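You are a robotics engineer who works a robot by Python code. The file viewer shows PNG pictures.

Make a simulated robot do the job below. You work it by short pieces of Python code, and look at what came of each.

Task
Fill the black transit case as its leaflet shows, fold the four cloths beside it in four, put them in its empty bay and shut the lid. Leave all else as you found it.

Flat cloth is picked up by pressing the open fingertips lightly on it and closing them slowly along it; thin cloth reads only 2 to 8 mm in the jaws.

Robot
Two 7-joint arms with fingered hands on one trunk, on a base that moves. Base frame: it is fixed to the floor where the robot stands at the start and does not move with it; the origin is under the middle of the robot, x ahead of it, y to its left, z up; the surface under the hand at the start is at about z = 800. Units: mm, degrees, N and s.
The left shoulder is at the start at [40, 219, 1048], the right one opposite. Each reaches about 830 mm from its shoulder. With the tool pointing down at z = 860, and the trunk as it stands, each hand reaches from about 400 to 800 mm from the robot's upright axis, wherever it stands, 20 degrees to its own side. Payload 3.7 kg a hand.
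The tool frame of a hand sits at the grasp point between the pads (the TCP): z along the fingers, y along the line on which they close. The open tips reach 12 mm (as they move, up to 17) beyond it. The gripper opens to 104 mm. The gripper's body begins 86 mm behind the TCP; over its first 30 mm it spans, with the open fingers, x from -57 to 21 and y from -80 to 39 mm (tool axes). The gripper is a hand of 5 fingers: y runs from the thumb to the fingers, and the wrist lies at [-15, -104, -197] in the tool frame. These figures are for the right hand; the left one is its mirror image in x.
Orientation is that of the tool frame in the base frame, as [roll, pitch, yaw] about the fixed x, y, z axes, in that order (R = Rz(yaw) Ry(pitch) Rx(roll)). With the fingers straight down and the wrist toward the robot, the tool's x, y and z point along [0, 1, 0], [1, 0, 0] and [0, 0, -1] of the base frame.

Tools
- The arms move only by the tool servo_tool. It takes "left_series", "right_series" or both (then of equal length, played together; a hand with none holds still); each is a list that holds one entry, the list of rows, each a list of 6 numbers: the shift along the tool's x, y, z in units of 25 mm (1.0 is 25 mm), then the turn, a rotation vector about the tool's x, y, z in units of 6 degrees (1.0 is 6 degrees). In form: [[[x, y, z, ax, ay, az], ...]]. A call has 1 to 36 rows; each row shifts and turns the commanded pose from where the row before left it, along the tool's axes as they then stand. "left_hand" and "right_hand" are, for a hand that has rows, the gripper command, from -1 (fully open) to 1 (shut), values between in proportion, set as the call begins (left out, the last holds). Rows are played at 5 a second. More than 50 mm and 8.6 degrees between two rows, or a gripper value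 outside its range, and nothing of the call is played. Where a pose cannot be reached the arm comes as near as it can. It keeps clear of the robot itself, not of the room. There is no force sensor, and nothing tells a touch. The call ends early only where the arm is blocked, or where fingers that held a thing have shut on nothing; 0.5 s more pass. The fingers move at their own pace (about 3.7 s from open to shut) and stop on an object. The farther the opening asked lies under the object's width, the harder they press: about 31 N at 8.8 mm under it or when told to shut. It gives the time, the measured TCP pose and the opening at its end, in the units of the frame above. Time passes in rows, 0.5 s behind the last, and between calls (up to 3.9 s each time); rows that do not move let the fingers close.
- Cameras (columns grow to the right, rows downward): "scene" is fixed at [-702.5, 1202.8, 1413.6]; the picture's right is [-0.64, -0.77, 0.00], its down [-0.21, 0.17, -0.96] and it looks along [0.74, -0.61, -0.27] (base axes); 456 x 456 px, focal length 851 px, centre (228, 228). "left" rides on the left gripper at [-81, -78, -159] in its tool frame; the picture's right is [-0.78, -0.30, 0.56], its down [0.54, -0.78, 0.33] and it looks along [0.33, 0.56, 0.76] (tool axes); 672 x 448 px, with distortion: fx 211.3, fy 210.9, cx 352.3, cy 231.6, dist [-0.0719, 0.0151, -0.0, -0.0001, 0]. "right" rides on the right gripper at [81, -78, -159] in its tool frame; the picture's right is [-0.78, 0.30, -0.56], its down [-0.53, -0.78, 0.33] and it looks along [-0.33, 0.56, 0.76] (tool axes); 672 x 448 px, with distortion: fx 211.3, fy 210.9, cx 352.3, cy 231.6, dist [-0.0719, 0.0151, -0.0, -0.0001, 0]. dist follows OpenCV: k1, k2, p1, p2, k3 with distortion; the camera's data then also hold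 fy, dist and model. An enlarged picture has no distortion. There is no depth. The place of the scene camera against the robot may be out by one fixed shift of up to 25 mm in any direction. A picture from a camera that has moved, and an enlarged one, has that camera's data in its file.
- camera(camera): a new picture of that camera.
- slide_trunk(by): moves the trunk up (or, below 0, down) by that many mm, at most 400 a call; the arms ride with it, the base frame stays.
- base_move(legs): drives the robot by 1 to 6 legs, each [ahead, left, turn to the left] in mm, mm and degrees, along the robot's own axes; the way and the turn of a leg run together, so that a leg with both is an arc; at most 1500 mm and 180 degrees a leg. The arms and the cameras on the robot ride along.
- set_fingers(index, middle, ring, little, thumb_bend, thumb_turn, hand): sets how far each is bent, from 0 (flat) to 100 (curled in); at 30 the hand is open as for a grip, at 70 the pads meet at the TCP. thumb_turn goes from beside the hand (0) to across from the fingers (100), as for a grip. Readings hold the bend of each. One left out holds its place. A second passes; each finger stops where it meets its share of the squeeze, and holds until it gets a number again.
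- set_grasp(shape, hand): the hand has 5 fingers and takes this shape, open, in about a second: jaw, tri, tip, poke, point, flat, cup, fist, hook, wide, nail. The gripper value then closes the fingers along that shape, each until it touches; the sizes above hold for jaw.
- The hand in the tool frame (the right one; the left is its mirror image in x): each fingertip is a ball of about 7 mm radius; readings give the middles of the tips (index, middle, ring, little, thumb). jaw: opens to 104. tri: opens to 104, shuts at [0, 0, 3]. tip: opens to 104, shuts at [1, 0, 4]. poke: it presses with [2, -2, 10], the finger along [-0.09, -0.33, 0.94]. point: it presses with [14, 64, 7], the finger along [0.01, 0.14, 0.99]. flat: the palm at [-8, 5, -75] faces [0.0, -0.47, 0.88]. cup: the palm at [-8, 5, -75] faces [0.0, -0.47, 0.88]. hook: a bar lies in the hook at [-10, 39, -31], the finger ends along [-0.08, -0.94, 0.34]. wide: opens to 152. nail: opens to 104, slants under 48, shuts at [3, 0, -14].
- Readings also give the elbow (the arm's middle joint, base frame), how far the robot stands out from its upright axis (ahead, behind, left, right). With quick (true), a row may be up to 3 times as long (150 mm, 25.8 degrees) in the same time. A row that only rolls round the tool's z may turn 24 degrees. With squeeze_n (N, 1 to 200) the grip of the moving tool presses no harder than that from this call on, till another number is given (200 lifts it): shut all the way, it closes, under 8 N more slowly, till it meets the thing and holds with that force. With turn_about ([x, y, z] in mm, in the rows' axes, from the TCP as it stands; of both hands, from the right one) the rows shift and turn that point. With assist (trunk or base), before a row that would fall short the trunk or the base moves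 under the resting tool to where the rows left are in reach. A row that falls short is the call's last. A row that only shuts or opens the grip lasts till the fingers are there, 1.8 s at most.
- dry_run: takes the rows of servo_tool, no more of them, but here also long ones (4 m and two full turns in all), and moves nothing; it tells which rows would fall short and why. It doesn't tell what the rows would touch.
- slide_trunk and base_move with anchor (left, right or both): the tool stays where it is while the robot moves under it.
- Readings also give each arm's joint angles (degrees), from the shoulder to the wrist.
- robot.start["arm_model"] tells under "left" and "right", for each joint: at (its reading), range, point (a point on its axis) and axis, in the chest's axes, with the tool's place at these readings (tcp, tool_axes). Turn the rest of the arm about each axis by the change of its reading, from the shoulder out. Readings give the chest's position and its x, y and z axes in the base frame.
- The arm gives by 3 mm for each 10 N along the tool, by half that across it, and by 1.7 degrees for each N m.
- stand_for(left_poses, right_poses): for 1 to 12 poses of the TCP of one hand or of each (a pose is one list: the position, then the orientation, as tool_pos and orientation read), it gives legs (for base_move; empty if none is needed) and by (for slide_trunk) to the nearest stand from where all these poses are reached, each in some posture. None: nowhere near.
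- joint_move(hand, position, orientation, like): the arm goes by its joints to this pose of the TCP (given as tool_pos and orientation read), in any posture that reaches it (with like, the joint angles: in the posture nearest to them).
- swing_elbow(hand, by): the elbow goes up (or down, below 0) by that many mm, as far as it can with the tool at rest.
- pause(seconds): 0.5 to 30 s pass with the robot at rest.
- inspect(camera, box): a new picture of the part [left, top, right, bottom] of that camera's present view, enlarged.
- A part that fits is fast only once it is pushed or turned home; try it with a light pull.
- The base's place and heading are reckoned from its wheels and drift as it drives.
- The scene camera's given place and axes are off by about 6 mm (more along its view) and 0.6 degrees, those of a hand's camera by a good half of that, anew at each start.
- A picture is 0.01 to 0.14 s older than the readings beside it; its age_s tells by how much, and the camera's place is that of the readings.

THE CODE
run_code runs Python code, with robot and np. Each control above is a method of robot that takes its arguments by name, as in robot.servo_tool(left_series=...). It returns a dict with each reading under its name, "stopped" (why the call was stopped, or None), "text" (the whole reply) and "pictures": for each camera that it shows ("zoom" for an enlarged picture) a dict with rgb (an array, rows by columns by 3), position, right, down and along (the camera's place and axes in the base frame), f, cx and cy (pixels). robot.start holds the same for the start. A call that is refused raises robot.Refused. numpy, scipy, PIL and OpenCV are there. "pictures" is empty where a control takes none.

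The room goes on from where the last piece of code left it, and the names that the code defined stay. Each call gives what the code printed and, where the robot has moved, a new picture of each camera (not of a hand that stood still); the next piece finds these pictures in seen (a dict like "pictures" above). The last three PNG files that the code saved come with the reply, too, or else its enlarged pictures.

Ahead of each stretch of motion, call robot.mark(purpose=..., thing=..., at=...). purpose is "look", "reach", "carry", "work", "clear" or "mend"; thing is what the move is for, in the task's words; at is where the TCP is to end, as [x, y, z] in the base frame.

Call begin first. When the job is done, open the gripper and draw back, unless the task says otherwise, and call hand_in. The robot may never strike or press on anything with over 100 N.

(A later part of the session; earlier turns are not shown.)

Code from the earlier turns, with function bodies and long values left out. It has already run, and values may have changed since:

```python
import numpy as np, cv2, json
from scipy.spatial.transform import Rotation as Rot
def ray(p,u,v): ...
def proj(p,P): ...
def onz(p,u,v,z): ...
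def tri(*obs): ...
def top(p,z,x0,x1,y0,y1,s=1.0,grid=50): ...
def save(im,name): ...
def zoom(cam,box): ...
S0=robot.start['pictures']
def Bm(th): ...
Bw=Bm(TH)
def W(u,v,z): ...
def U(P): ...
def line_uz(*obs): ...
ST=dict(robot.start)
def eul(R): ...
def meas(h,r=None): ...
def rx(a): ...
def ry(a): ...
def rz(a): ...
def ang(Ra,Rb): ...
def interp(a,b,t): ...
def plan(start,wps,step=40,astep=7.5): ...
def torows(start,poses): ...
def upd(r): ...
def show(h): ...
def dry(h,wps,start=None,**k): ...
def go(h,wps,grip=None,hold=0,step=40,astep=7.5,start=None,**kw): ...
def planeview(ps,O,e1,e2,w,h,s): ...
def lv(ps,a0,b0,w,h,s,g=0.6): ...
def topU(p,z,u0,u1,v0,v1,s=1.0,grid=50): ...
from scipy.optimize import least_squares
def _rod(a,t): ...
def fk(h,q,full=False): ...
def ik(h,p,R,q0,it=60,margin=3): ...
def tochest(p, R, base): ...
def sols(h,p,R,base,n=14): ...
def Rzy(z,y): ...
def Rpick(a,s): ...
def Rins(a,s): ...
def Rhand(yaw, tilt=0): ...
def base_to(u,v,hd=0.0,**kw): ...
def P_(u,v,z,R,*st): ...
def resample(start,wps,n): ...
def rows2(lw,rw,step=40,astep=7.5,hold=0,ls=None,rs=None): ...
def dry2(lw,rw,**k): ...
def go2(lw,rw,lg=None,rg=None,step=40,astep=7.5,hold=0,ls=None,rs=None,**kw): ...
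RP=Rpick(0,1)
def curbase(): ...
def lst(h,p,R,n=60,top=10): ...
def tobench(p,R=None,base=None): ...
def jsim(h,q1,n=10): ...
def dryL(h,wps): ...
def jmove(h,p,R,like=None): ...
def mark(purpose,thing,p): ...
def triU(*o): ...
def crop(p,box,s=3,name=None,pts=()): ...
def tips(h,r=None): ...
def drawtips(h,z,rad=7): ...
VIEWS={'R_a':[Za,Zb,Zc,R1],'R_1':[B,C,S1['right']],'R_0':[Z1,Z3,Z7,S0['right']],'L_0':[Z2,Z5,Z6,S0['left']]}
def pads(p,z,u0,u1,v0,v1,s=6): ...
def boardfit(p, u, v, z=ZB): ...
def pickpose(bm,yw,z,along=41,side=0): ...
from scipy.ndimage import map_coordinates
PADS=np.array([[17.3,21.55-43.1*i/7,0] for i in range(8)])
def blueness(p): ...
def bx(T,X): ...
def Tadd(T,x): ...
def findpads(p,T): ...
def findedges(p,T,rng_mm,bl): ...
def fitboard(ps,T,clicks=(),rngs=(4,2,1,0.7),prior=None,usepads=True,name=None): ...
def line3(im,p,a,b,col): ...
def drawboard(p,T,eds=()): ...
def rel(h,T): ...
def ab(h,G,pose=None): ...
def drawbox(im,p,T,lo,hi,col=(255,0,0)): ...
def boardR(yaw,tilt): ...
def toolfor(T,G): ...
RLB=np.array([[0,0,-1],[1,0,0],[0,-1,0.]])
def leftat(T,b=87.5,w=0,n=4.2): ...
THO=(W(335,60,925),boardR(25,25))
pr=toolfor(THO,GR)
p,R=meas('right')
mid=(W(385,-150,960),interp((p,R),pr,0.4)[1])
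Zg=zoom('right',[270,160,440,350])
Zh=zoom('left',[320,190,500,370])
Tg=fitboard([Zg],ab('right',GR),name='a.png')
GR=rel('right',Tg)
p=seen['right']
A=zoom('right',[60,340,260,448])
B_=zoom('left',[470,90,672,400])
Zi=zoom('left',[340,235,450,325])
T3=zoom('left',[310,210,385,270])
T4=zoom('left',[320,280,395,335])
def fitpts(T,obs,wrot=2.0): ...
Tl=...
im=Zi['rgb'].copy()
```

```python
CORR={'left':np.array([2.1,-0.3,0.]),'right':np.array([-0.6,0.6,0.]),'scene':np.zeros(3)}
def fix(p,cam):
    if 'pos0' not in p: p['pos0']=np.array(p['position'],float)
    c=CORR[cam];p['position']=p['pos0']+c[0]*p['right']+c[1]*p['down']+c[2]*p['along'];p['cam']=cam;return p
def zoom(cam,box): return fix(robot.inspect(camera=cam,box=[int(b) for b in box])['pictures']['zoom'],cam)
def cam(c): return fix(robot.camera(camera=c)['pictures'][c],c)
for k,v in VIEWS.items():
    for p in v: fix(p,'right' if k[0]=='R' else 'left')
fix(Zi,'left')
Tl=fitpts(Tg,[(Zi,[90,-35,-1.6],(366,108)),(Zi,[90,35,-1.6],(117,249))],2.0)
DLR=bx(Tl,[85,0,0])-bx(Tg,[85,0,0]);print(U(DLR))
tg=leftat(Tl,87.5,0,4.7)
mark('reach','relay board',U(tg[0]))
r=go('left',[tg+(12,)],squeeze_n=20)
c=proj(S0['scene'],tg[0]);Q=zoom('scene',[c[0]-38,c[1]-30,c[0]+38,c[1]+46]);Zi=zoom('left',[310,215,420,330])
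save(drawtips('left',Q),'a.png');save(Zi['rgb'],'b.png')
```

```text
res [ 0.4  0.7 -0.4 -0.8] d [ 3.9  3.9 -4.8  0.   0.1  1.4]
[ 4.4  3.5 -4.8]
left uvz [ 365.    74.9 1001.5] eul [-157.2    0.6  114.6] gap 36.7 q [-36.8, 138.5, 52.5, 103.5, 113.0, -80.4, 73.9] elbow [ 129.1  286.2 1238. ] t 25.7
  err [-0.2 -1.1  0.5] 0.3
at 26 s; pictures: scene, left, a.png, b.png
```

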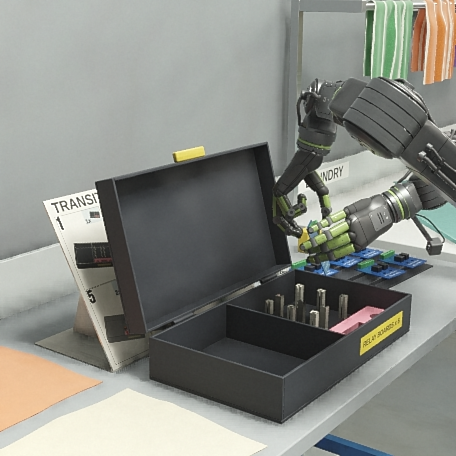

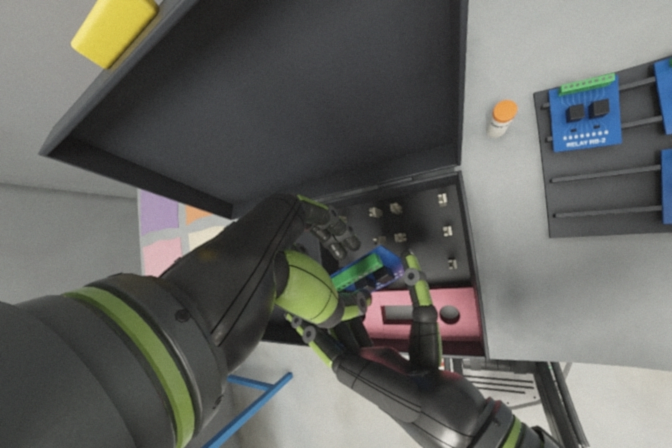

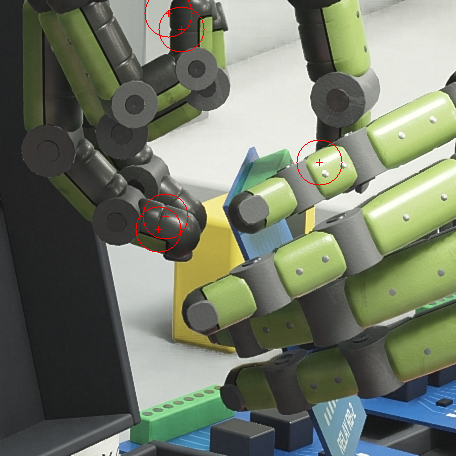

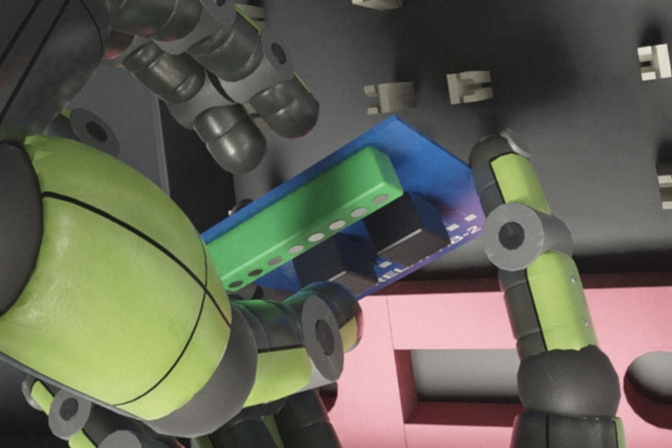

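```python
def grip(h,g,n=1,**kw):
    r=upd(robot.servo_tool(**{h+'_series':[[[0.]*6]*n],h+'_hand':float(g)},**kw));print(r['stopped'],'gap',ST[h+'_finger_gap'],ST[h+'_fingertips']);return r
r=grip('left',1,squeeze_n=20)
show('left');show('right')
Q=zoom('scene',[c[0]-38,c[1]-30,c[0]+38,c[1]+46]);Zi=zoom('left',[310,215,420,330])
save(Q['rgb'],'a.png');save(Zi['rgb'],'b.png')
```

```text
None gap 3.6 [[-6.0, 8.0, 5.4], [9.5, 7.7, 3.7], [24.7, -7.2, -59.9], [35.7, -7.5, -67.7], [1.8, -14.5, 2.9]]
left uvz [ 365.2   74.7 1001.6] eul [-157.3    0.7  114.6] gap 3.6 q [-36.8, 138.5, 52.6, 103.5, 113.0, -80.3, 74.0] elbow [ 129.1  286.2 1238. ] t 27.8
right uvz [355.   63.  963.1] eul [-165.5   65.4 -152.9] gap 60.3 q [95.6, 4.2, -90.4, 113.7, 30.1, -59.2, -1.4] elbow [ 283.6 -355.2 1077.8] t 27.8
at 28 s; pictures: scene, left, a.png, b.png
```

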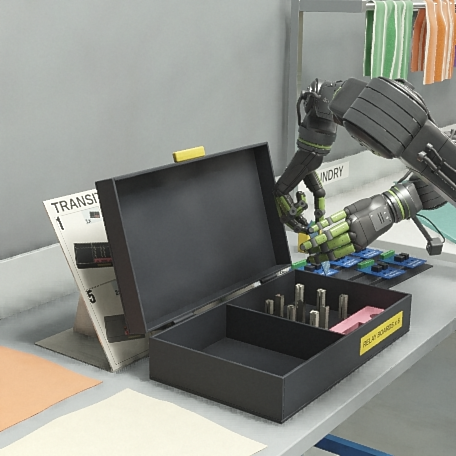

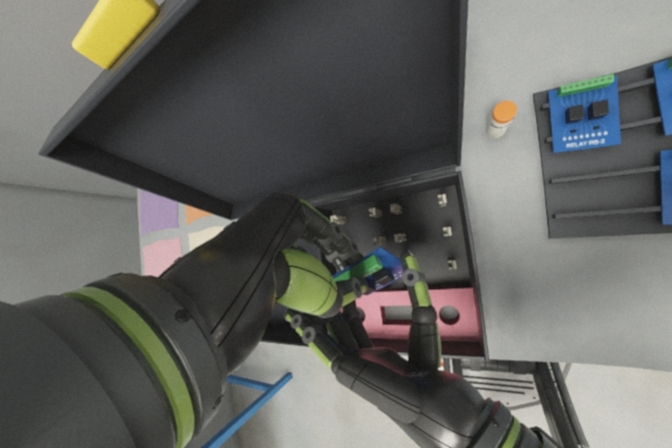

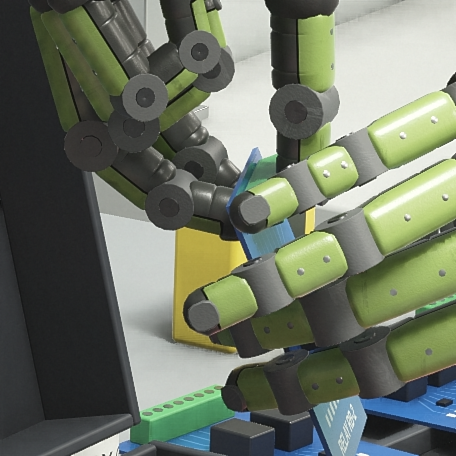

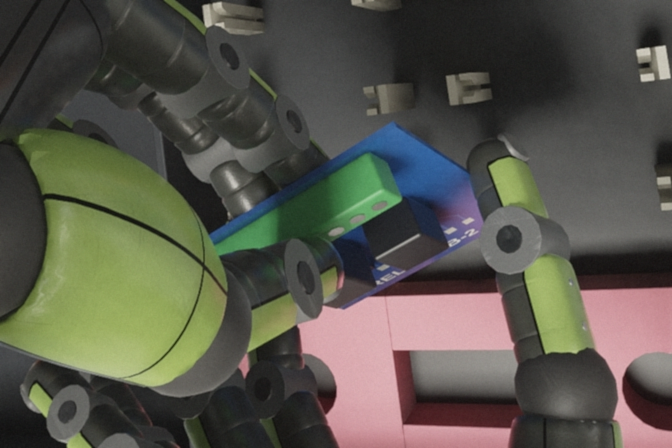

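```python
mark('clear','relay board',(330,-130,1000))
r=upd(robot.set_fingers(hand='right',index=36,middle=36,thumb_bend=41))
print(ST['right_fingertips'],ST['left_fingertips'],ST['left_finger_gap'])
Zg=zoom('right',[270,160,440,350]);Zi=zoom('left',[310,215,420,330])
Tg2=fitboard([Zg],Tg,name='a.png');print(rel('right',Tg2)[0],eul(rel('right',Tg2)[1]));print(rel('left',Tg2)[0],eul(rel('left',Tg2)[1]@RLB))
save(Zi['rgb'],'b.png')
```

```text
[[6.5, 51.6, 4.7], [-10.7, 51.0, 3.5], [-31.4, 89.4, -15.4], [-50.8, 73.7, -34.0], [3.4, -47.6, 2.8]] [[-11.1, 6.8, 4.3], [7.5, 10.0, 3.5], [25.3, -4.0, -65.2], [36.8, -6.1, -71.2], [-0.4, -14.1, 3.2]] 2.8
fit: pads 8 edges [58] med res 0.1 origin [336.8  58.7 922.5] eul [ -9.7 -67.4  27.3]
[44.6  4.9 -1.1] [-175.     2.  -179.6]
[-2.2  0.8 85.3] [-0.3 -0.4  7. ]
at 29 s; pictures: scene, right, a.png, b.png
```

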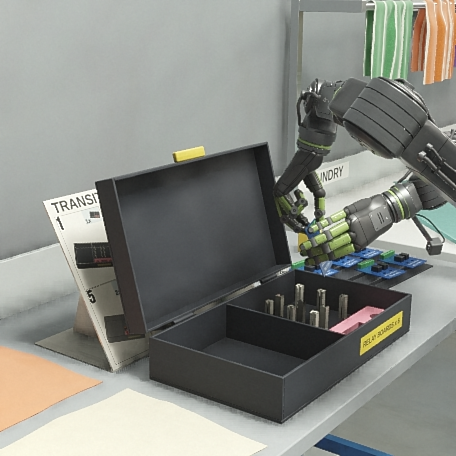

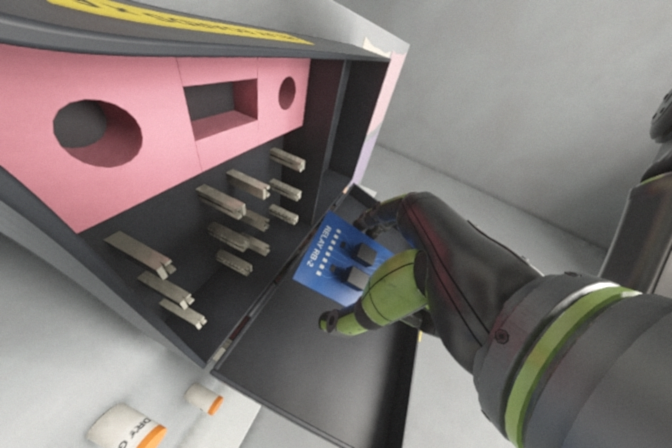

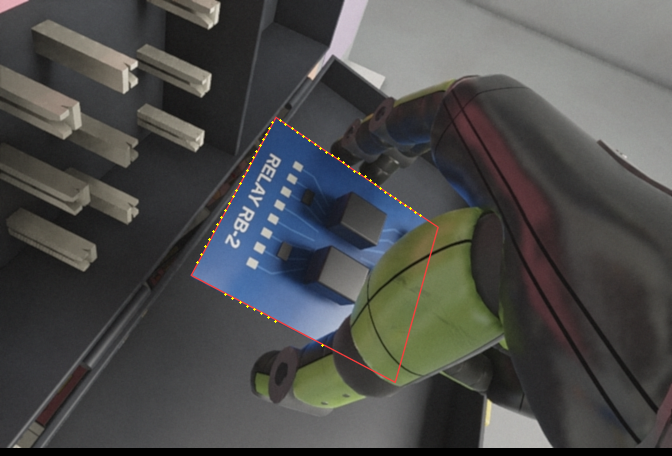

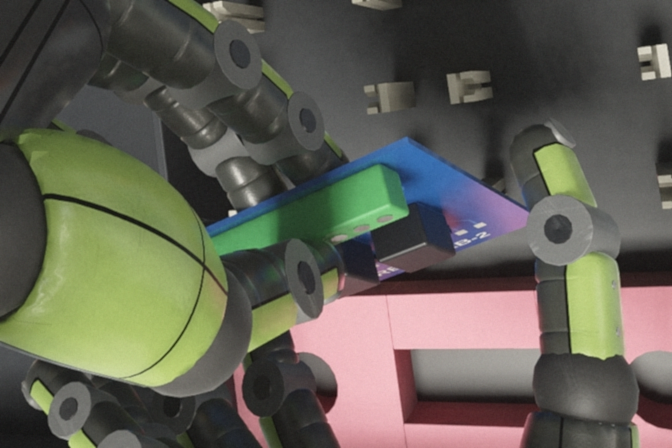

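```python
Zj=zoom('left',[330,170,500,350]);VIEWS['L_d']=[Zj]
for z,n in ((845,'a.png'),(855,'b.png')):
    save(np.hstack([topU(p,z,310,470,-50,190,2.4) for p in (VIEWS['L_b'][0],VIEWS['L_c'][0])]),n)
    save(np.vstack([np.hstack([topU(p,z,310,470,-50,190,2.4) for p in pp]) for pp in ((VIEWS['L_b'][0],VIEWS['L_c'][0]),(Zj,VIEWS['R_1'][1]))]),n)
```

```text
at 29 s; pictures: a.png, b.png
```

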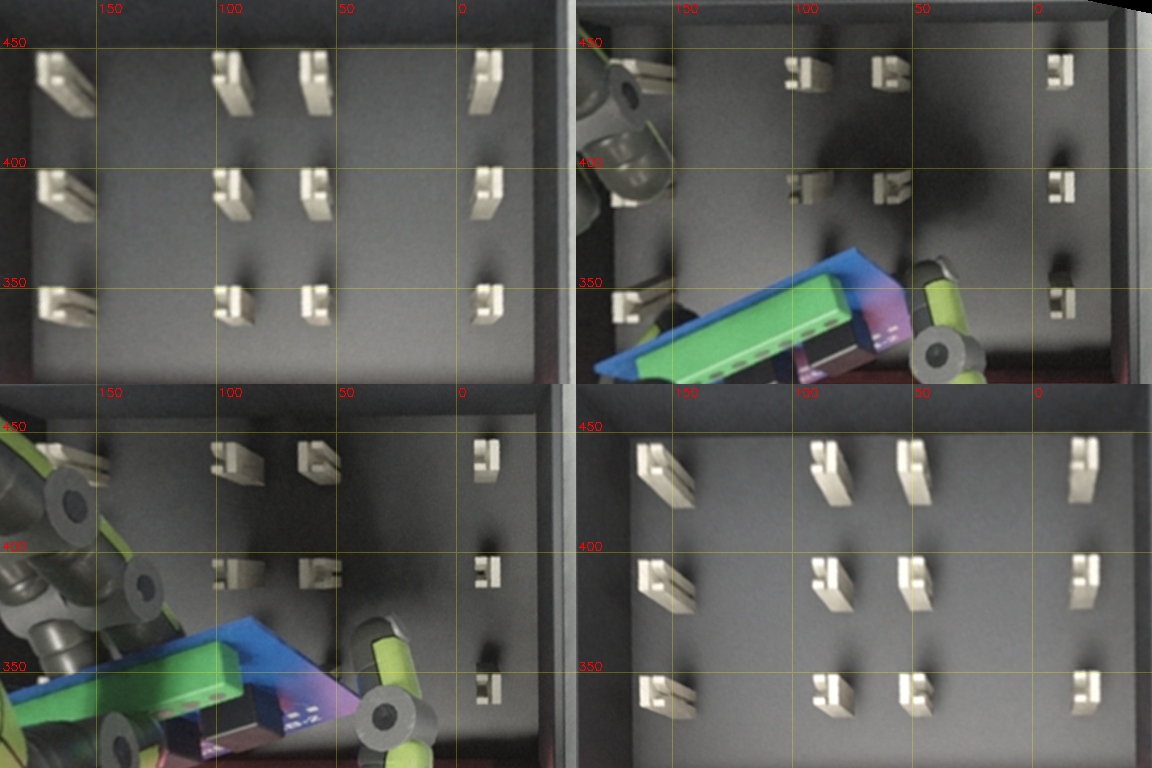

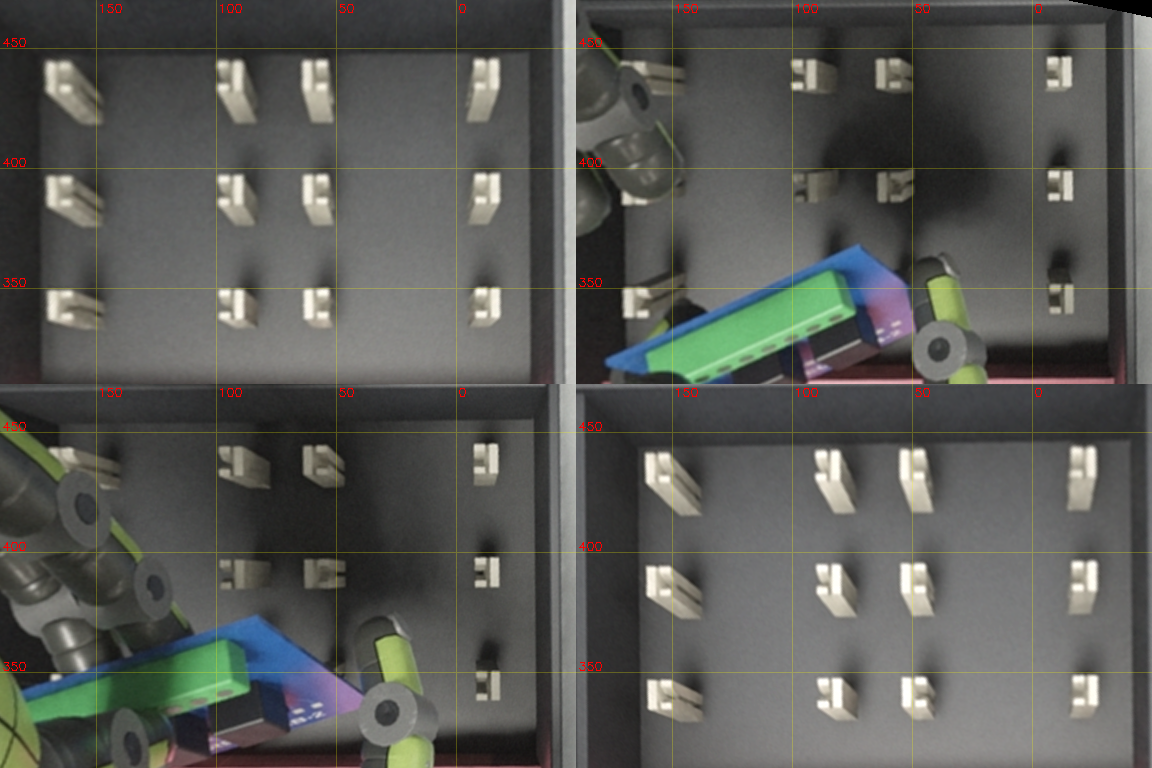

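```python
fix(Zi,'left')
Tl=fitpts((Tg2[0]+DLR,Tg2[1]),[(Zi,[90,-35,-1.6],(408,137)),(Zi,PADS[7],(477,226)),(Zi,PADS[6],(461,232))],1.5)
GL=rel('left',Tl);print(GL[0],eul(GL[1]@RLB))
ZP=853.0
SLOT={(0,0):(438.3,131.2),(0,1):(439,23.4),(1,0):(390.5,131),(1,1):(391.2,23),(2,0):(342.7,130.7),(2,1):(343.4,22.7)}
def slotT(k,z,yaw=0.4): return (W(*SLOT[k],z),boardR(yaw,0))
p,R=meas('right');back=(p+R@[0,1,-45],R)
mark('clear','relay board',U(back[0]))
r=go('right',[back+(15,)])
a=toolfor(slotT((0,0),900),GL);b=toolfor(slotT((0,0),866),GL)
mark('carry','relay board',U(b[0]))
rw=[(W(350,-130,990),interp(back,(back[0],Bw@RP),0.5)[1]),P_(400,-290,915,rz(-6.5)@RP)]
dry2([a,b],rw)
```

```text
res [-0.   0.3  1.5 -1.  -1.5  0.7] d [-5.1 -2.3 -2.6 -0.1  0.9 -0.1]
[ 0.6  3.8 92. ] [ 0.5 -0.   6.9]
right uvz [314.9  55.8 980.2] eul [-165.5   65.4 -152.9] gap 84.1 q [97.7, 3.2, -87.7, 120.4, 31.9, -66.7, 1.5] elbow [ 281.7 -349.5 1091. ] t 30.0
  err [ 0.1  0.2 -0.9] 0.0
10 every row is in reach
left fingertips at the last pose, as now bent (base frame): [[400.0, 222.0, 954.0], [394.0, 243.0, 954.0], [377.0, 253.0, 1022.0], [371.0, 263.0, 1028.0], [376.0, 224.0, 954.0]]
right fingertips at the last pose, as now bent (base frame): [[446.0, -135.0, 912.0], [463.0, -133.0, 913.0], [478.0, -92.0, 932.0], [500.0, -106.0, 950.0], [462.0, -233.0, 914.0]]
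at 30 s; pictures: scene, right
```

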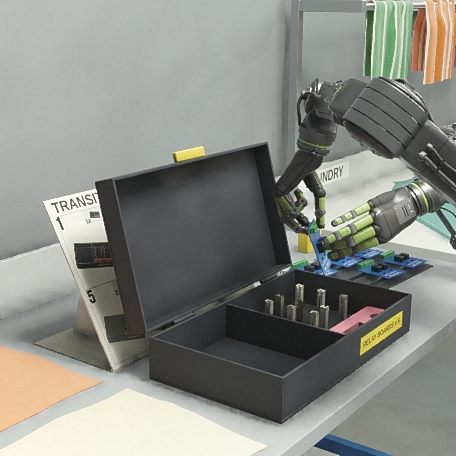

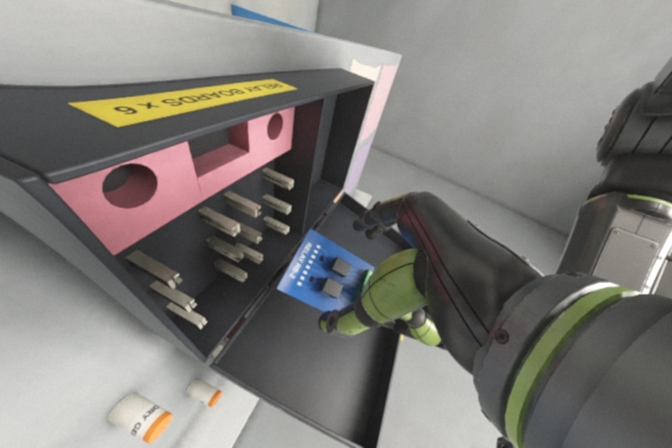

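```python
r=go('left',[a+(30,),b+(15,)])
Te=ab('left',GL)
def boxaround(p,P,m=8):
    q=proj(p,np.array(P));lo=q.min(0)-m;hi=q.max(0)+m;H,Wd=p['rgb'].shape[:2]
    return [max(0,lo[0]),max(0,lo[1]),min(Wd,hi[0]),min(H,hi[1])]
def slotviews(T,k):
    P=list(bx(T,[[0,38,0],[0,-38,0],[60,38,0],[60,-38,0]]))+[W(SLOT[k][0]+du,SLOT[k][1]+dv,ZP+dz) for du in (-8,8) for dv in (-44,44) for dz in (0,-15)]
    return [zoom(c,boxaround(cam(c),P)) for c in ('left','right')]
Vl,Vr=slotviews(Te,(0,0))
save(drawboard(Vl,Te),'a.png');save(drawboard(Vr,Te),'b.png')
```

```text
left uvz [434.1 129.3 957.3] eul [179.7   0.3  97.2] gap 2.8 q [-40.1, 128.0, 47.3, 112.0, 82.3, -60.8, 65.9] elbow [ 114.1  329.3 1196.9] t 31.9
  err [ 0.3 -0.7 -0.7] 0.4
at 32 s; pictures: scene, left, a.png, b.png
```

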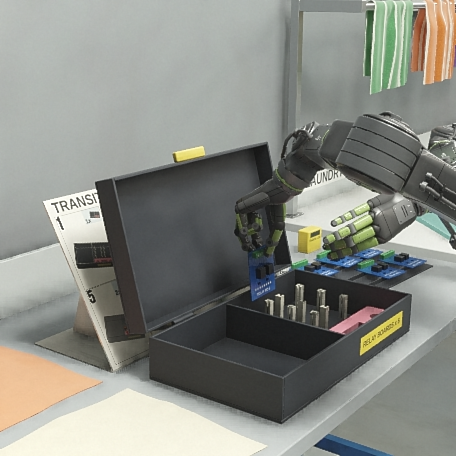

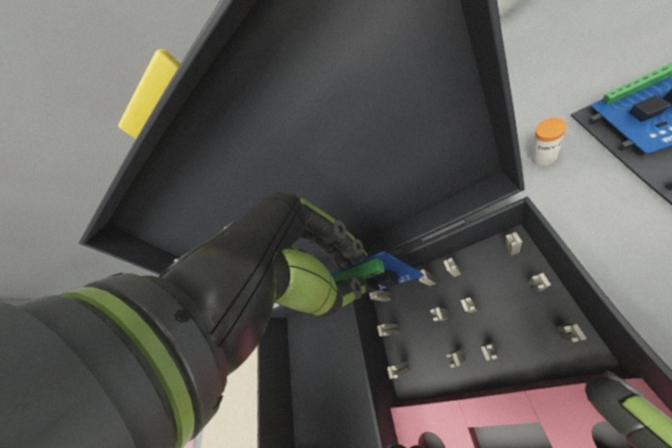

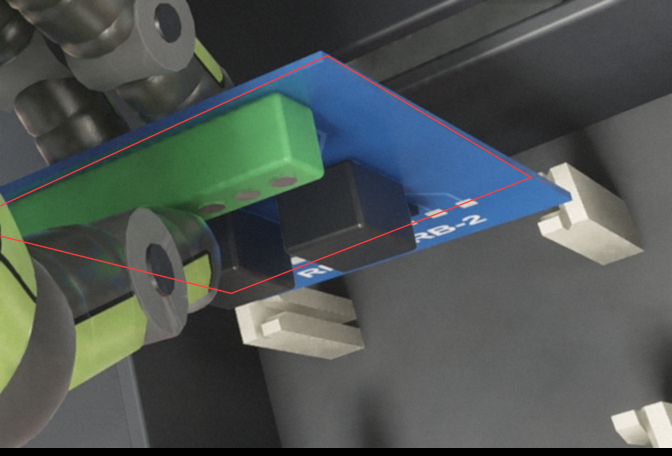

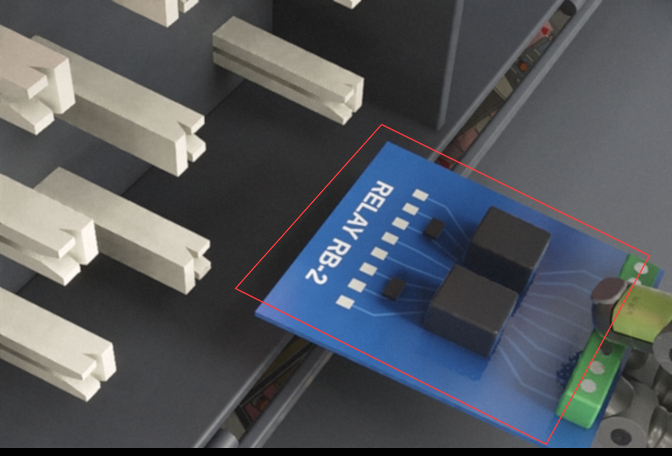

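```python
PG=dict(px=47.8,pc=108.,a=31.,b=41.,hx=6.5,h=48.)
TC=(W(390.8,77,853),Bw@rz(0.4))
def bright(p):
    im=p['rgb'].astype(np.float32);g=np.minimum(im[...,0],im[...,1]);g=np.minimum(g,im[...,2]*1.25)
    return cv2.GaussianBlur(g,(0,0),0.7)
def postsamples(g,camc):
    # silhouette samples as symbolic tuples (row,col,side,sx,fy,fz,dir)
    out=[]
    for i in (-1,0,1):
        for j in (-1,1):
            for s in (-1,1):
                c=np.array([i*g['px'],j*g['pc']/2+s*(g['a']+g['b'])/2,0]);hy=(g['b']-g['a'])/2
                vx={sx:(camc[0]-(c[0]+sx*g['hx']))*sx>0 for sx in (-1,1)}
                vy={sy:(camc[1]-(c[1]+sy*hy))*sy>0 for sy in (-1,1)}
                for sx in (-1,1):
                    for sy in (-1,1):
                        if vx[sx]!=vy[sy]:
                            for z in (-4,-10,-18,-28,-38): out.append((i,j,s,sx,sy,z,2))
                    if not vx[sx]:
                        for fy in (-0.6,0,0.6): out.append((i,j,s,sx,fy,0,1))
                if not vy[s]:
                    for fx in (-0.6,0,0.6): out.append((i,j,s,fx,s,0,0))
                if not vy[-s]:
                    for fx in (-0.85,0.85): out.append((i,j,s,fx,-s,0,0))
    return np.array(out,float)
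def postX(g,S):
    return np.c_[S[:,0]*g['px']+S[:,3]*g['hx'],S[:,1]*g['pc']/2+S[:,2]*(g['a']+g['b'])/2+S[:,4]*(g['b']-g['a'])/2,S[:,5]]
def postedges(p,T,g,rng_mm,br):
    S=postsamples(g,T[1].T@(p['position']-T[0]));X=postX(g,S);H,Wd=br.shape
    Sc=S.copy();Sc[:,3]=0;Sc[:,4]=0;Sc[:,5]=np.minimum(S[:,5],-3);Xc=postX(g,Sc)
    q=proj(p,bx(T,X));qc=proj(p,bx(T,Xc));t=proj(p,bx(T,X+np.eye(3)[S[:,6].astype(int)]))-q
    n=np.c_[t[:,1],-t[:,0]];n/=np.linalg.norm(n,axis=1)[:,None]+1e-9;n*=np.sign(((q-qc)*n).sum(1))[:,None]
    sc=p['f']/np.linalg.norm(bx(T,X)-p['position'],axis=1);keep=[];Q=[]
    ts=np.arange(-rng_mm-1,rng_mm+1.01,0.05)
    for k in range(len(S)):
        uv=q[k]+ts[:,None]*n[k]*sc[k]
        if uv.min()<2 or uv[:,0].max()>Wd-3 or uv[:,1].max()>H-3: continue
        v=map_coordinates(br,[uv[:,1],uv[:,0]],order=1);o=np.median(v[-12:])
        d=(v[:-12]-v[12:]);m=d.argmax()+6
        if m<14 or m>len(ts)-15: continue
        ins=v[m-14:m-8].mean();o2=v[m+8:m+14].mean()
        if ins<1.5*o2+8 or o2>1.3*o+6 or o>120: continue
        seg=v[m-12:m+13];mid=(ins+o2)/2;kk=np.where((seg[:-1]>=mid)&(seg[1:]<mid))[0]
        if not len(kk): continue
        keep.append(k);Q.append(uv[m-12+kk[0]])
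    return S[keep],np.array(Q).reshape(-1,2),n[keep],sc[keep]
def coarse(p,T,g,br,rng_mm=9):
    S=postsamples(g,T[1].T@(p['position']-T[0]));X=postX(g,S);Sc=S.copy();Sc[:,3]=0;Sc[:,4]=0;Sc[:,5]=np.minimum(S[:,5],-3)
    q=proj(p,bx(T,X));qc=proj(p,bx(T,postX(g,Sc)));t=proj(p,bx(T,X+np.eye(3)[S[:,6].astype(int)]))-q
    n=np.c_[t[:,1],-t[:,0]];n/=np.linalg.norm(n,axis=1)[:,None]+1e-9;n*=np.sign(((q-qc)*n).sum(1))[:,None]
    sc=(p['f']/np.linalg.norm(bx(T,X)-p['position'],axis=1))[:,None];best=(-1,None);lb=np.log(br+10)
    ax=T[0]-p['position'];ax/=np.linalg.norm(ax);e1=np.cross(ax,p['down']);e1/=np.linalg.norm(e1);e2_=np.cross(ax,e1)
    for a in np.arange(-rng_mm,rng_mm+.1,1.):
        for b in np.arange(-rng_mm,rng_mm+.1,1.):
            d=a*e1+b*e2_;qq=proj(p,bx(T,X)+d);f=lambda z:map_coordinates(lb,[z[:,1],z[:,0]],order=1,mode='nearest')
            s=np.clip(f(qq-n*sc*1.2)-f(qq+n*sc*1.2),-.5,.8).sum()
            if s>best[0]: best=(s,d)
    return (T[0]+best[1],T[1])
def fitposts(ps,T,g=None,geom=False,rng_mm=9,wrot=1.0,wt=0.05):
    g=dict(g or PG);brs=[bright(p) for p in ps];Ts=[coarse(p,T,g,b,rng_mm) if rng_mm else T for p,b in zip(ps,brs)];keys=['px','pc','a','b','hx'] if geom else []
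    for rg in (2.0,1.2,0.8):
        E=[postedges(p,t,g,rg,b) for p,t,b in zip(ps,Ts,brs)]
        def res(x):
            gg=dict(g);r=[]
            for i,k in enumerate(keys): gg[k]=g[k]+x[6*len(ps)+i]
            for i,(p,t,e) in enumerate(zip(ps,Ts,E)):
                Tn=Tadd(t,x[6*i:6*i+6]);r.append(((proj(p,bx(Tn,postX(gg,e[0])))-e[1])*e[2]).sum(1)/e[3])
                r.append(np.degrees(Rot.from_matrix(Tn[1]@T[1].T).as_rotvec())*wrot*0.3);r.append((Tn[0]-T[0])*wt*0.3)
            if geom: r.append([(gg['px']-48)*30])
            return np.concatenate(r)
        s=least_squares(res,np.zeros(6*len(ps)+len(keys)),loss='soft_l1',f_scale=0.2)
        Ts=[Tadd(t,s.x[6*i:6*i+6]) for i,t in enumerate(Ts)]
        for i,k in enumerate(keys): g[k]+=s.x[6*len(ps)+i]
    for t,e in zip(Ts,E): print('posts: n',len(e[0]),'origin',U(t[0]),'eul',eul(Bw.T@t[1]).round(2))
    print('med',np.median(np.abs(s.fun)).round(2))
    return Ts,g
def drawposts(im,p,T,g=None):
    g=g or PG
    for i in (-1,0,1):
        for j in (-1,1):
            for s in (-1,1):
                y=sorted([j*g['pc']/2+s*g['a'],j*g['pc']/2+s*g['b']]);drawbox(im,p,T,(i*g['px']-g['hx'],y[0],-g['h']),(i*g['px']+g['hx'],y[1],0),(0,255,0))
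    return im
def postviews():
    P=bx(TC,[[x,y,z] for x in (-58,58) for y in (-98,98) for z in (0,-45)])
    return [zoom(c,boxaround(cam(c),P,4)) for c in ('left','right')]
Pl,Pr=postviews()
Ts,g=fitposts([Pl,Pr,VIEWS['L_b'][0],Zj,VIEWS['R_1'][1]],TC,geom=True);print(g)
save(drawposts(Pl['rgb'].copy(),Pl,Ts[0],g),'a.png');save(drawposts(Pr['rgb'].copy(),Pr,Ts[1],g),'b.png')
```

```text
posts: n 58 origin [389.5  77.7 850. ] eul [-0.2 -0.   0.2]
posts: n 43 origin [391.   76.9 853.3] eul [-0.1 -0.7  0.9]
posts: n 2 origin [392.   77.  853.2] eul [0.  0.  0.4]
posts: n 24 origin [390.9  77.  851.8] eul [-0.2 -0.1  0.6]
posts: n 0 origin [390.8  77.  853. ] eul [0.  0.  0.4]
med 0.05
{'px': np.float64(47.999993588128284), 'pc': np.float64(107.90299225518439), 'a': np.float64(31.028987159692598), 'b': np.float64(41.09466838039821), 'hx': np.float64(6.097384909088429), 'h': 48.0}
at 32 s; pictures: a.png, b.png
```

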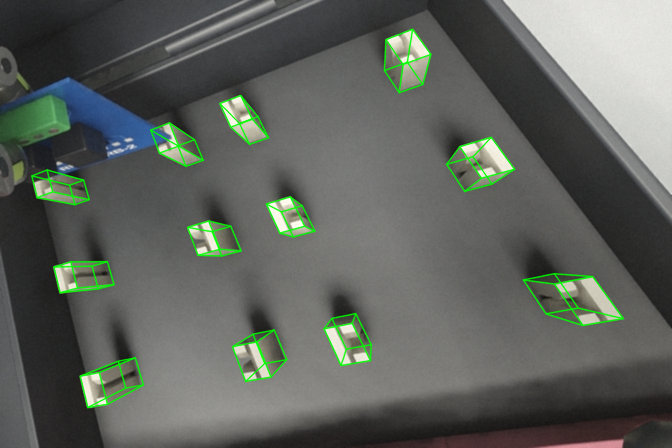

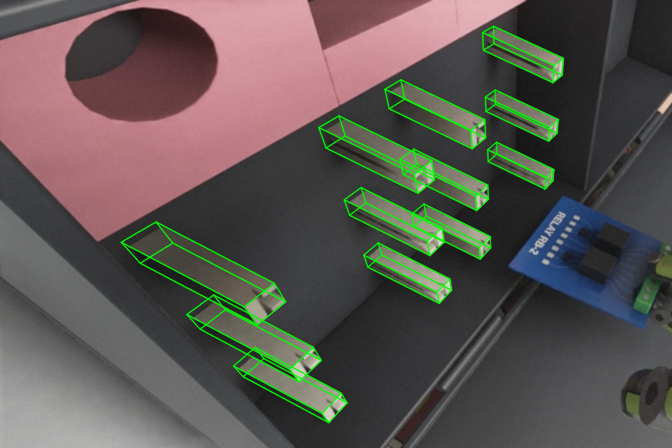

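```python
PG=dict(px=48.,pc=108.,a=31.,b=41.1,hx=6.1,h=47.)
def rereg(p,Tfrom,Tto):
    D=Tto[1]@Tfrom[1].T;q=dict(p)
    q['position']=Tto[0]+D@(p['position']-Tfrom[0])
    for k in ('right','down','along'): q[k]=D@p[k]
    return q
RUP=np.array([[0,0,-1],[0,1,0],[1,0,0.]])  # upright board axes in the case frame
def slotTC(T,k,z): return (bx(T,[(1-k[0])*48-0.8,54*(1-2*k[1]),z]),T[1]@RUP)
def report(Tb,Tc,k):
    S=slotTC(Tc,k,0);cl,cr,tp=[(bx(Tb,X)-S[0])@Tc[1] for X in ([0,35,0],[0,-35,0],[90,0,0])]
    print('foot L',(cl-[0,35,0]).round(2),'foot R',(cr+[0,35,0]).round(2),'top',tp.round(1))
TCl,TCr=Ts[0],Ts[1]
Vr2=rereg(Vr,TCr,TCl)
Tb=fitboard([Vr2],Te,clicks=[(Vr2,[0,35,0],(388,141)),(Vr2,[0,-35,0],(257,311)),(Vr2,PADS[0],(421,195)),(Vr2,PADS[7],(344,302)),(Vr2,[90,35,0],(662,268))]);report(Tb,TCl,(0,0))
Tb=fitboard([Vl,Vr2],Tb,rngs=(1.5,1,0.7),name='a.png');report(Tb,TCl,(0,0))
GL=rel('left',Tb);print(GL[0],eul(GL[1]@RLB))
```

```text
fit: pads 8 edges [69] med res 0.04 origin [427.8 119.8 871.4] eul [-49.7 -84.3  45.3]
foot L [ -6.  -12.2  18.9] foot R [-11.4 -11.8  24.1] top [ -2.4  -5.9 111.1]
fit: pads 8 edges [33, 69] med res 0.1 origin [430.7 121.8 870.3] eul [-47.5 -84.1  43.9]
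foot L [ -3.6 -10.2  17.9] foot R [-8.1 -9.9 23. ] top [  0.9  -4.  110. ]
[-6.6 -4.8 87. ] [ 4.4 -4.1 10.6]
at 32 s; pictures: a.png
```

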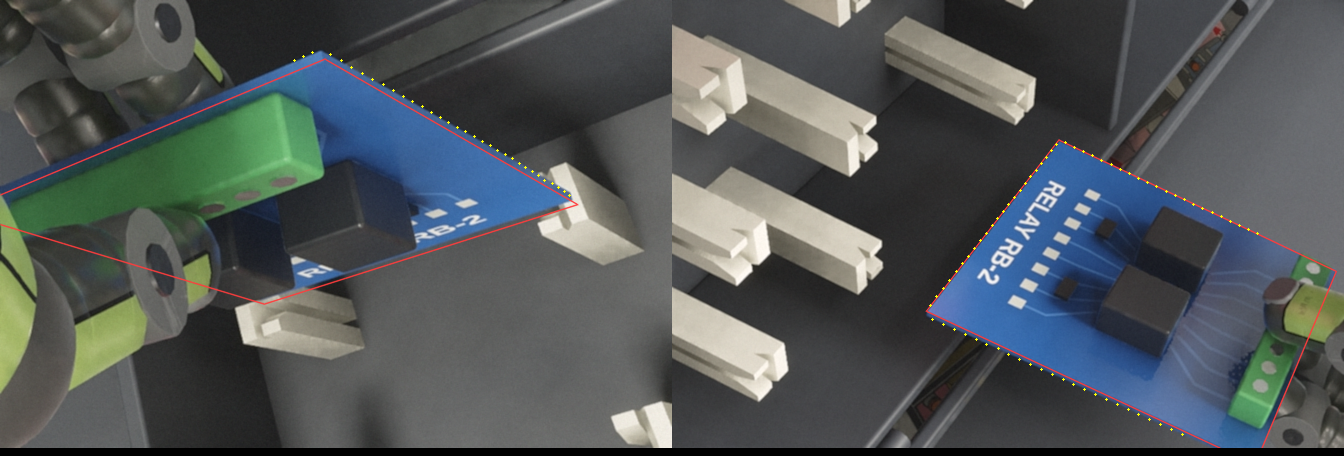

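```python
def cornerfit(ps,T,clicks):
    return fitboard(ps,T,clicks=clicks,rngs=(2,1.5,1,0.7),name='a.png')
Tb=fitboard([Vl,Vr2],Tb,clicks=[(Vr2,[0,35,0],(388,141)),(Vr2,[0,-35,0],(257,311)),(Vr2,PADS[0],(421,195)),(Vr2,PADS[7],(344,302)),(Vr2,[90,35,0],(662,268)),(Vl,[0,-35,0],(570,199)),(Vl,PADS[7],(466,203)),(Vl,PADS[6],(434,213)),(Vl,[90,-35,-1.6],(321,51))],rngs=(1.5,1,0.7),name='a.png');report(Tb,TCl,(0,0))
GL=rel('left',Tb);print(GL[0],eul(GL[1]@RLB),ST['left_fingertips'])
```

```text
fit: pads 11 edges [48, 70] med res 0.1 origin [431.5 122.4 870. ] eul [-49.2 -84.6  45.7]
foot L [-2.9 -9.7 17.8] foot R [-7.2 -9.4 22.5] top [  1.   -3.7 109.8]
[-6.1 -3.9 87.3] [ 3.9 -3.9 10.5] [[-11.2, 5.7, 4.4], [8.4, 8.9, 4.8], [24.8, -4.0, -65.7], [36.8, -6.1, -71.2], [0.6, -14.3, 3.5]]
at 32 s; pictures: a.png
```

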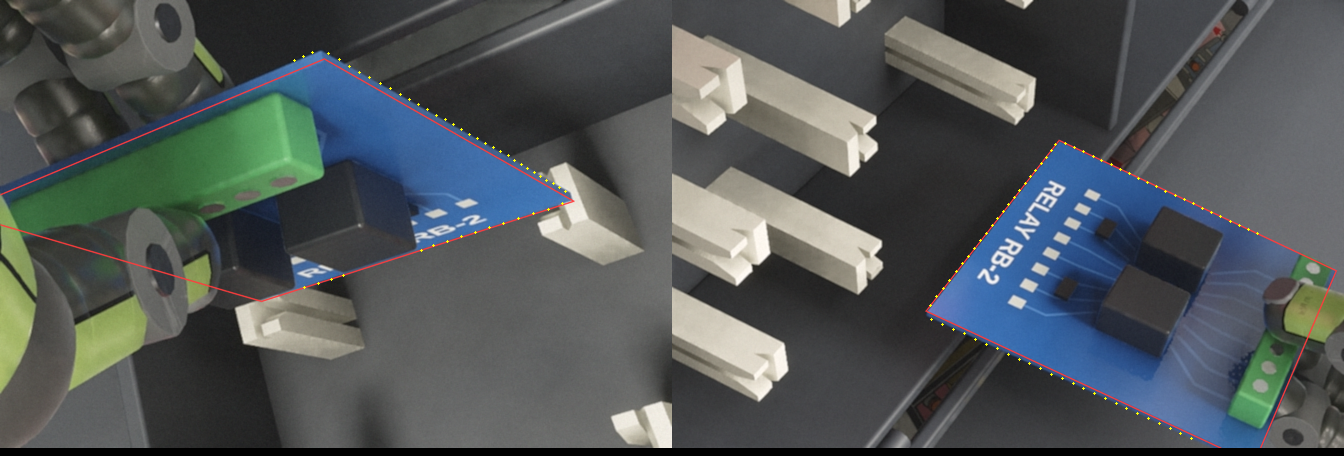

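```python
def measure(k,Te,name='a.png',posts=True,rngs=(3,2,1.5,1,0.7)):
    global TCl,TCr,Vl,Vr2,Pl,Pr
    if posts:
        Pl,Pr=postviews()
        (TCl,),_=fitposts([Pl],TCl,rng_mm=4);(TCr,),_=fitposts([Pr],TCr,rng_mm=6)
    Vl,Vr=slotviews(Te,k);Vr2=rereg(Vr,TCr,TCl)
    Tb=fitboard([Vl,Vr2],Te,rngs=rngs,name=name);report(Tb,TCl,k)
    G=rel('left',Tb);print('in hand',G[0],eul(G[1]@RLB));return Tb,G
tg=toolfor(slotTC(TCl,(0,0),4),GL)
r=go('left',[tg+(8,)],astep=3)
Tb,GL=measure((0,0),ab('left',GL))
```

```text
left uvz [432.9 132.5 941.6] eul [175.4  -2.9 100.7] gap 3.6 q [-40.5, 129.4, 44.8, 116.8, 72.1, -62.3, 77.0] elbow [ 118.7  323.7 1199.3] t 33.0
  err [-0.3 -0.4  0.2] 0.3
posts: n 59 origin [389.   77.8 850.1] eul [-0.1 -0.1  0.1]
med 0.07
posts: n 45 origin [391.1  77.2 853.1] eul [-0.1 -0.7  1. ]
med 0.07
fit: pads 10 edges [44, 71] med res 0.09 origin [437.4 135.4 854.6] eul [ 128.2  -87.9 -126.2]
foot L [0.2 3.5 5.5] foot R [2.5 3.6 3.4] top [-0.4  0.8 94.4]
in hand [-2.4 -2.  87.1] [ 2.8 -1.9  8.6]
at 33 s; pictures: scene, left, a.png
```

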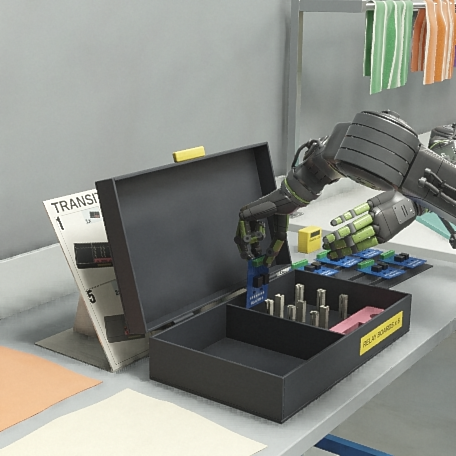

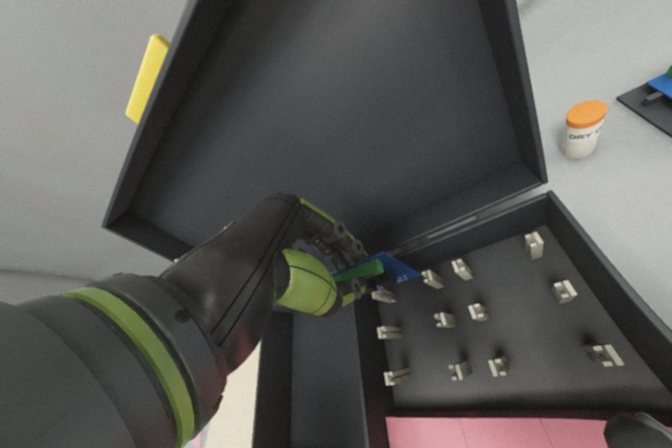

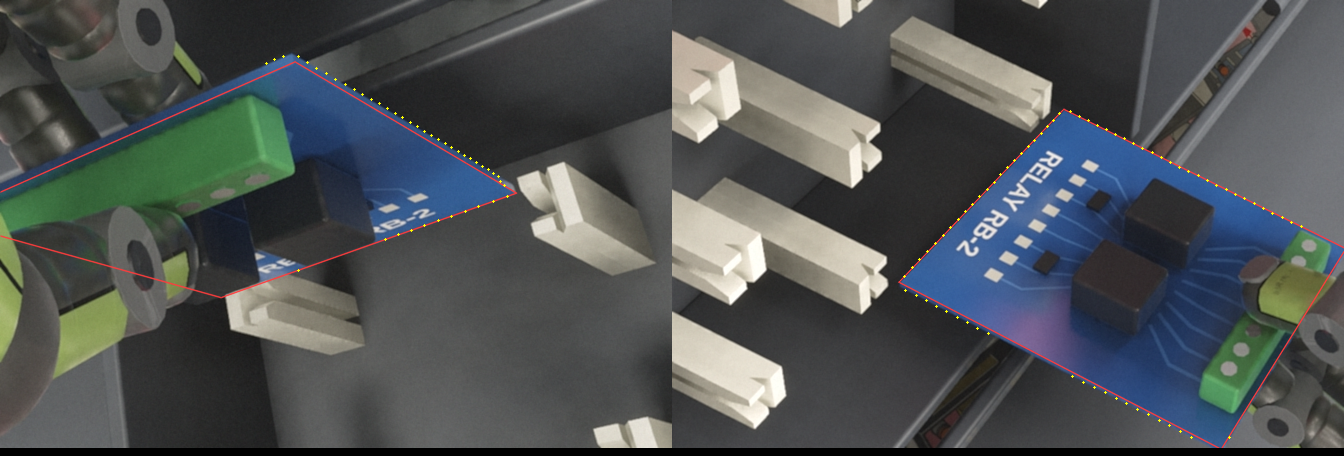

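```python
tg=toolfor(slotTC(TCl,(0,0),1.5),GL)
r=go('left',[tg+(3,)],astep=1.5)
print(ST['left_fingertips'])
Tb,GL=measure((0,0),ab('left',GL))
```

```text
left uvz [433.3 132.1 938.7] eul [176.7  -1.2  98.9] gap 3.6 q [-40.9, 128.0, 44.9, 115.8, 74.0, -60.1, 73.6] elbow [ 115.9  328.6 1193.8] t 33.8
  err [ 0.   0.4 -0.1] 0.3
[[-10.6, 6.3, 3.9], [10.9, 9.4, 4.3], [24.8, -4.0, -65.7], [36.8, -6.1, -71.2], [0.6, -14.3, 3.5]]
posts: n 61 origin [389.2  77.6 849.8] eul [-0.2 -0.1  0.1]
med 0.08
posts: n 38 origin [391.   77.1 853. ] eul [-0.1 -0.6  0.9]
med 0.07
fit: pads 10 edges [47, 74] med res 0.07 origin [436.4 132.5 851.6] eul [ 163.3  -89.7 -162. ]
foot L [-0.5  0.8  1.9] foot R [0.9 0.8 1.6] top [-0.1  0.4 91.8]
in hand [-1.9 -1.9 87.2] [ 2.9 -1.5  7.5]
at 34 s; pictures: scene, a.png
```

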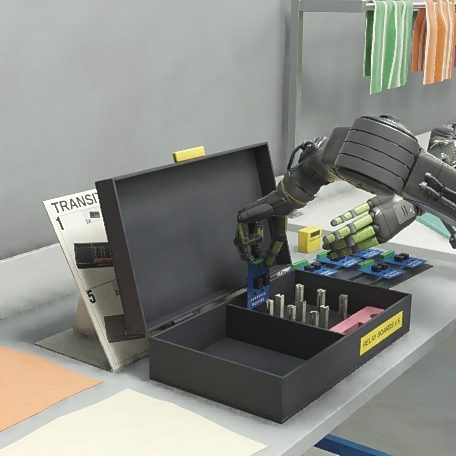

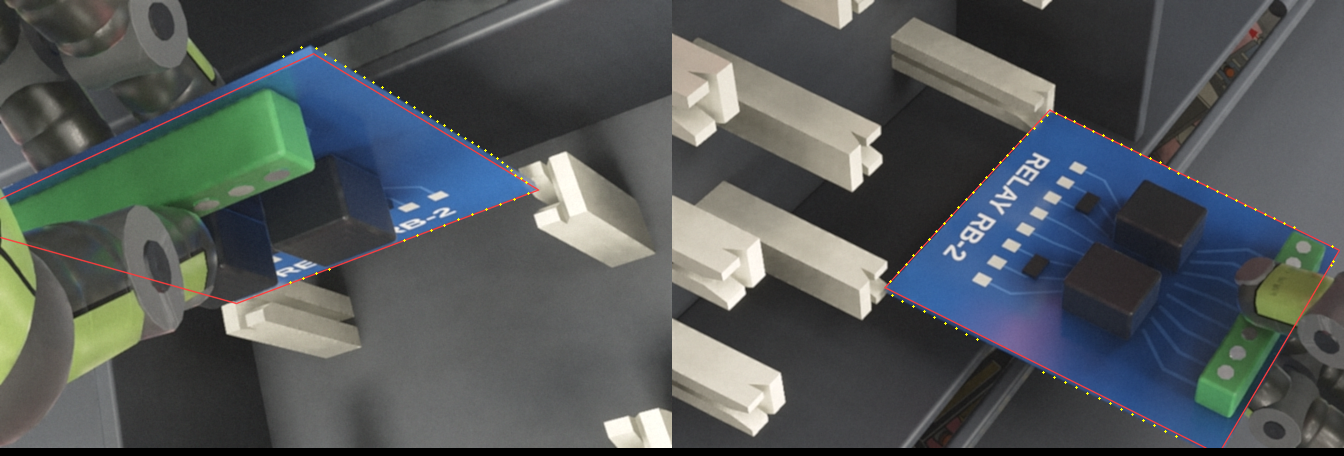

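```python
mark('work','relay board',U(toolfor(slotTC(TCl,(0,0),-46),GL)[0]))
r=go('left',[toolfor(slotTC(TCl,(0,0),1.2),GL),toolfor(slotTC(TCl,(0,0),-9),GL)+(3.5,)],astep=1.5)
print(ST['left_fingertips'])
Tb,GL=measure((0,0),ab('left',GL))
```

```text
left uvz [433.5 132.6 927.3] eul [176.8  -1.2  97.9] gap 3.6 q [-42.0, 127.6, 44.2, 116.3, 72.4, -58.6, 73.8] elbow [ 117.3  330.4 1190.2] t 35.1
  err [ 0.1  0.9 -0.6] 0.3
[[-3.5, 9.1, 6.0], [9.1, 7.2, 4.1], [24.8, -4.0, -65.7], [36.8, -6.1, -71.2], [0.6, -14.0, 3.0]]
posts: n 57 origin [388.9  77.7 850.1] eul [-0.1 -0.   0.1]
med 0.06
posts: n 41 origin [391.   77.1 853.2] eul [-0.1 -0.7  1. ]
med 0.05
fit: pads 11 edges [61, 70] med res 0.07 origin [435.6 137.5 840.1] eul [ 79.9 -87.5 -64.3]
foot L [-9.7  4.4 -8.4] foot R [  8.9   7.  -11.5] top [ 1.3  2.1 80. ]
in hand [ 2.8 -2.1 87.3] [ 3.8  1.7 -7.6]
at 35 s; pictures: scene, left, a.png
```

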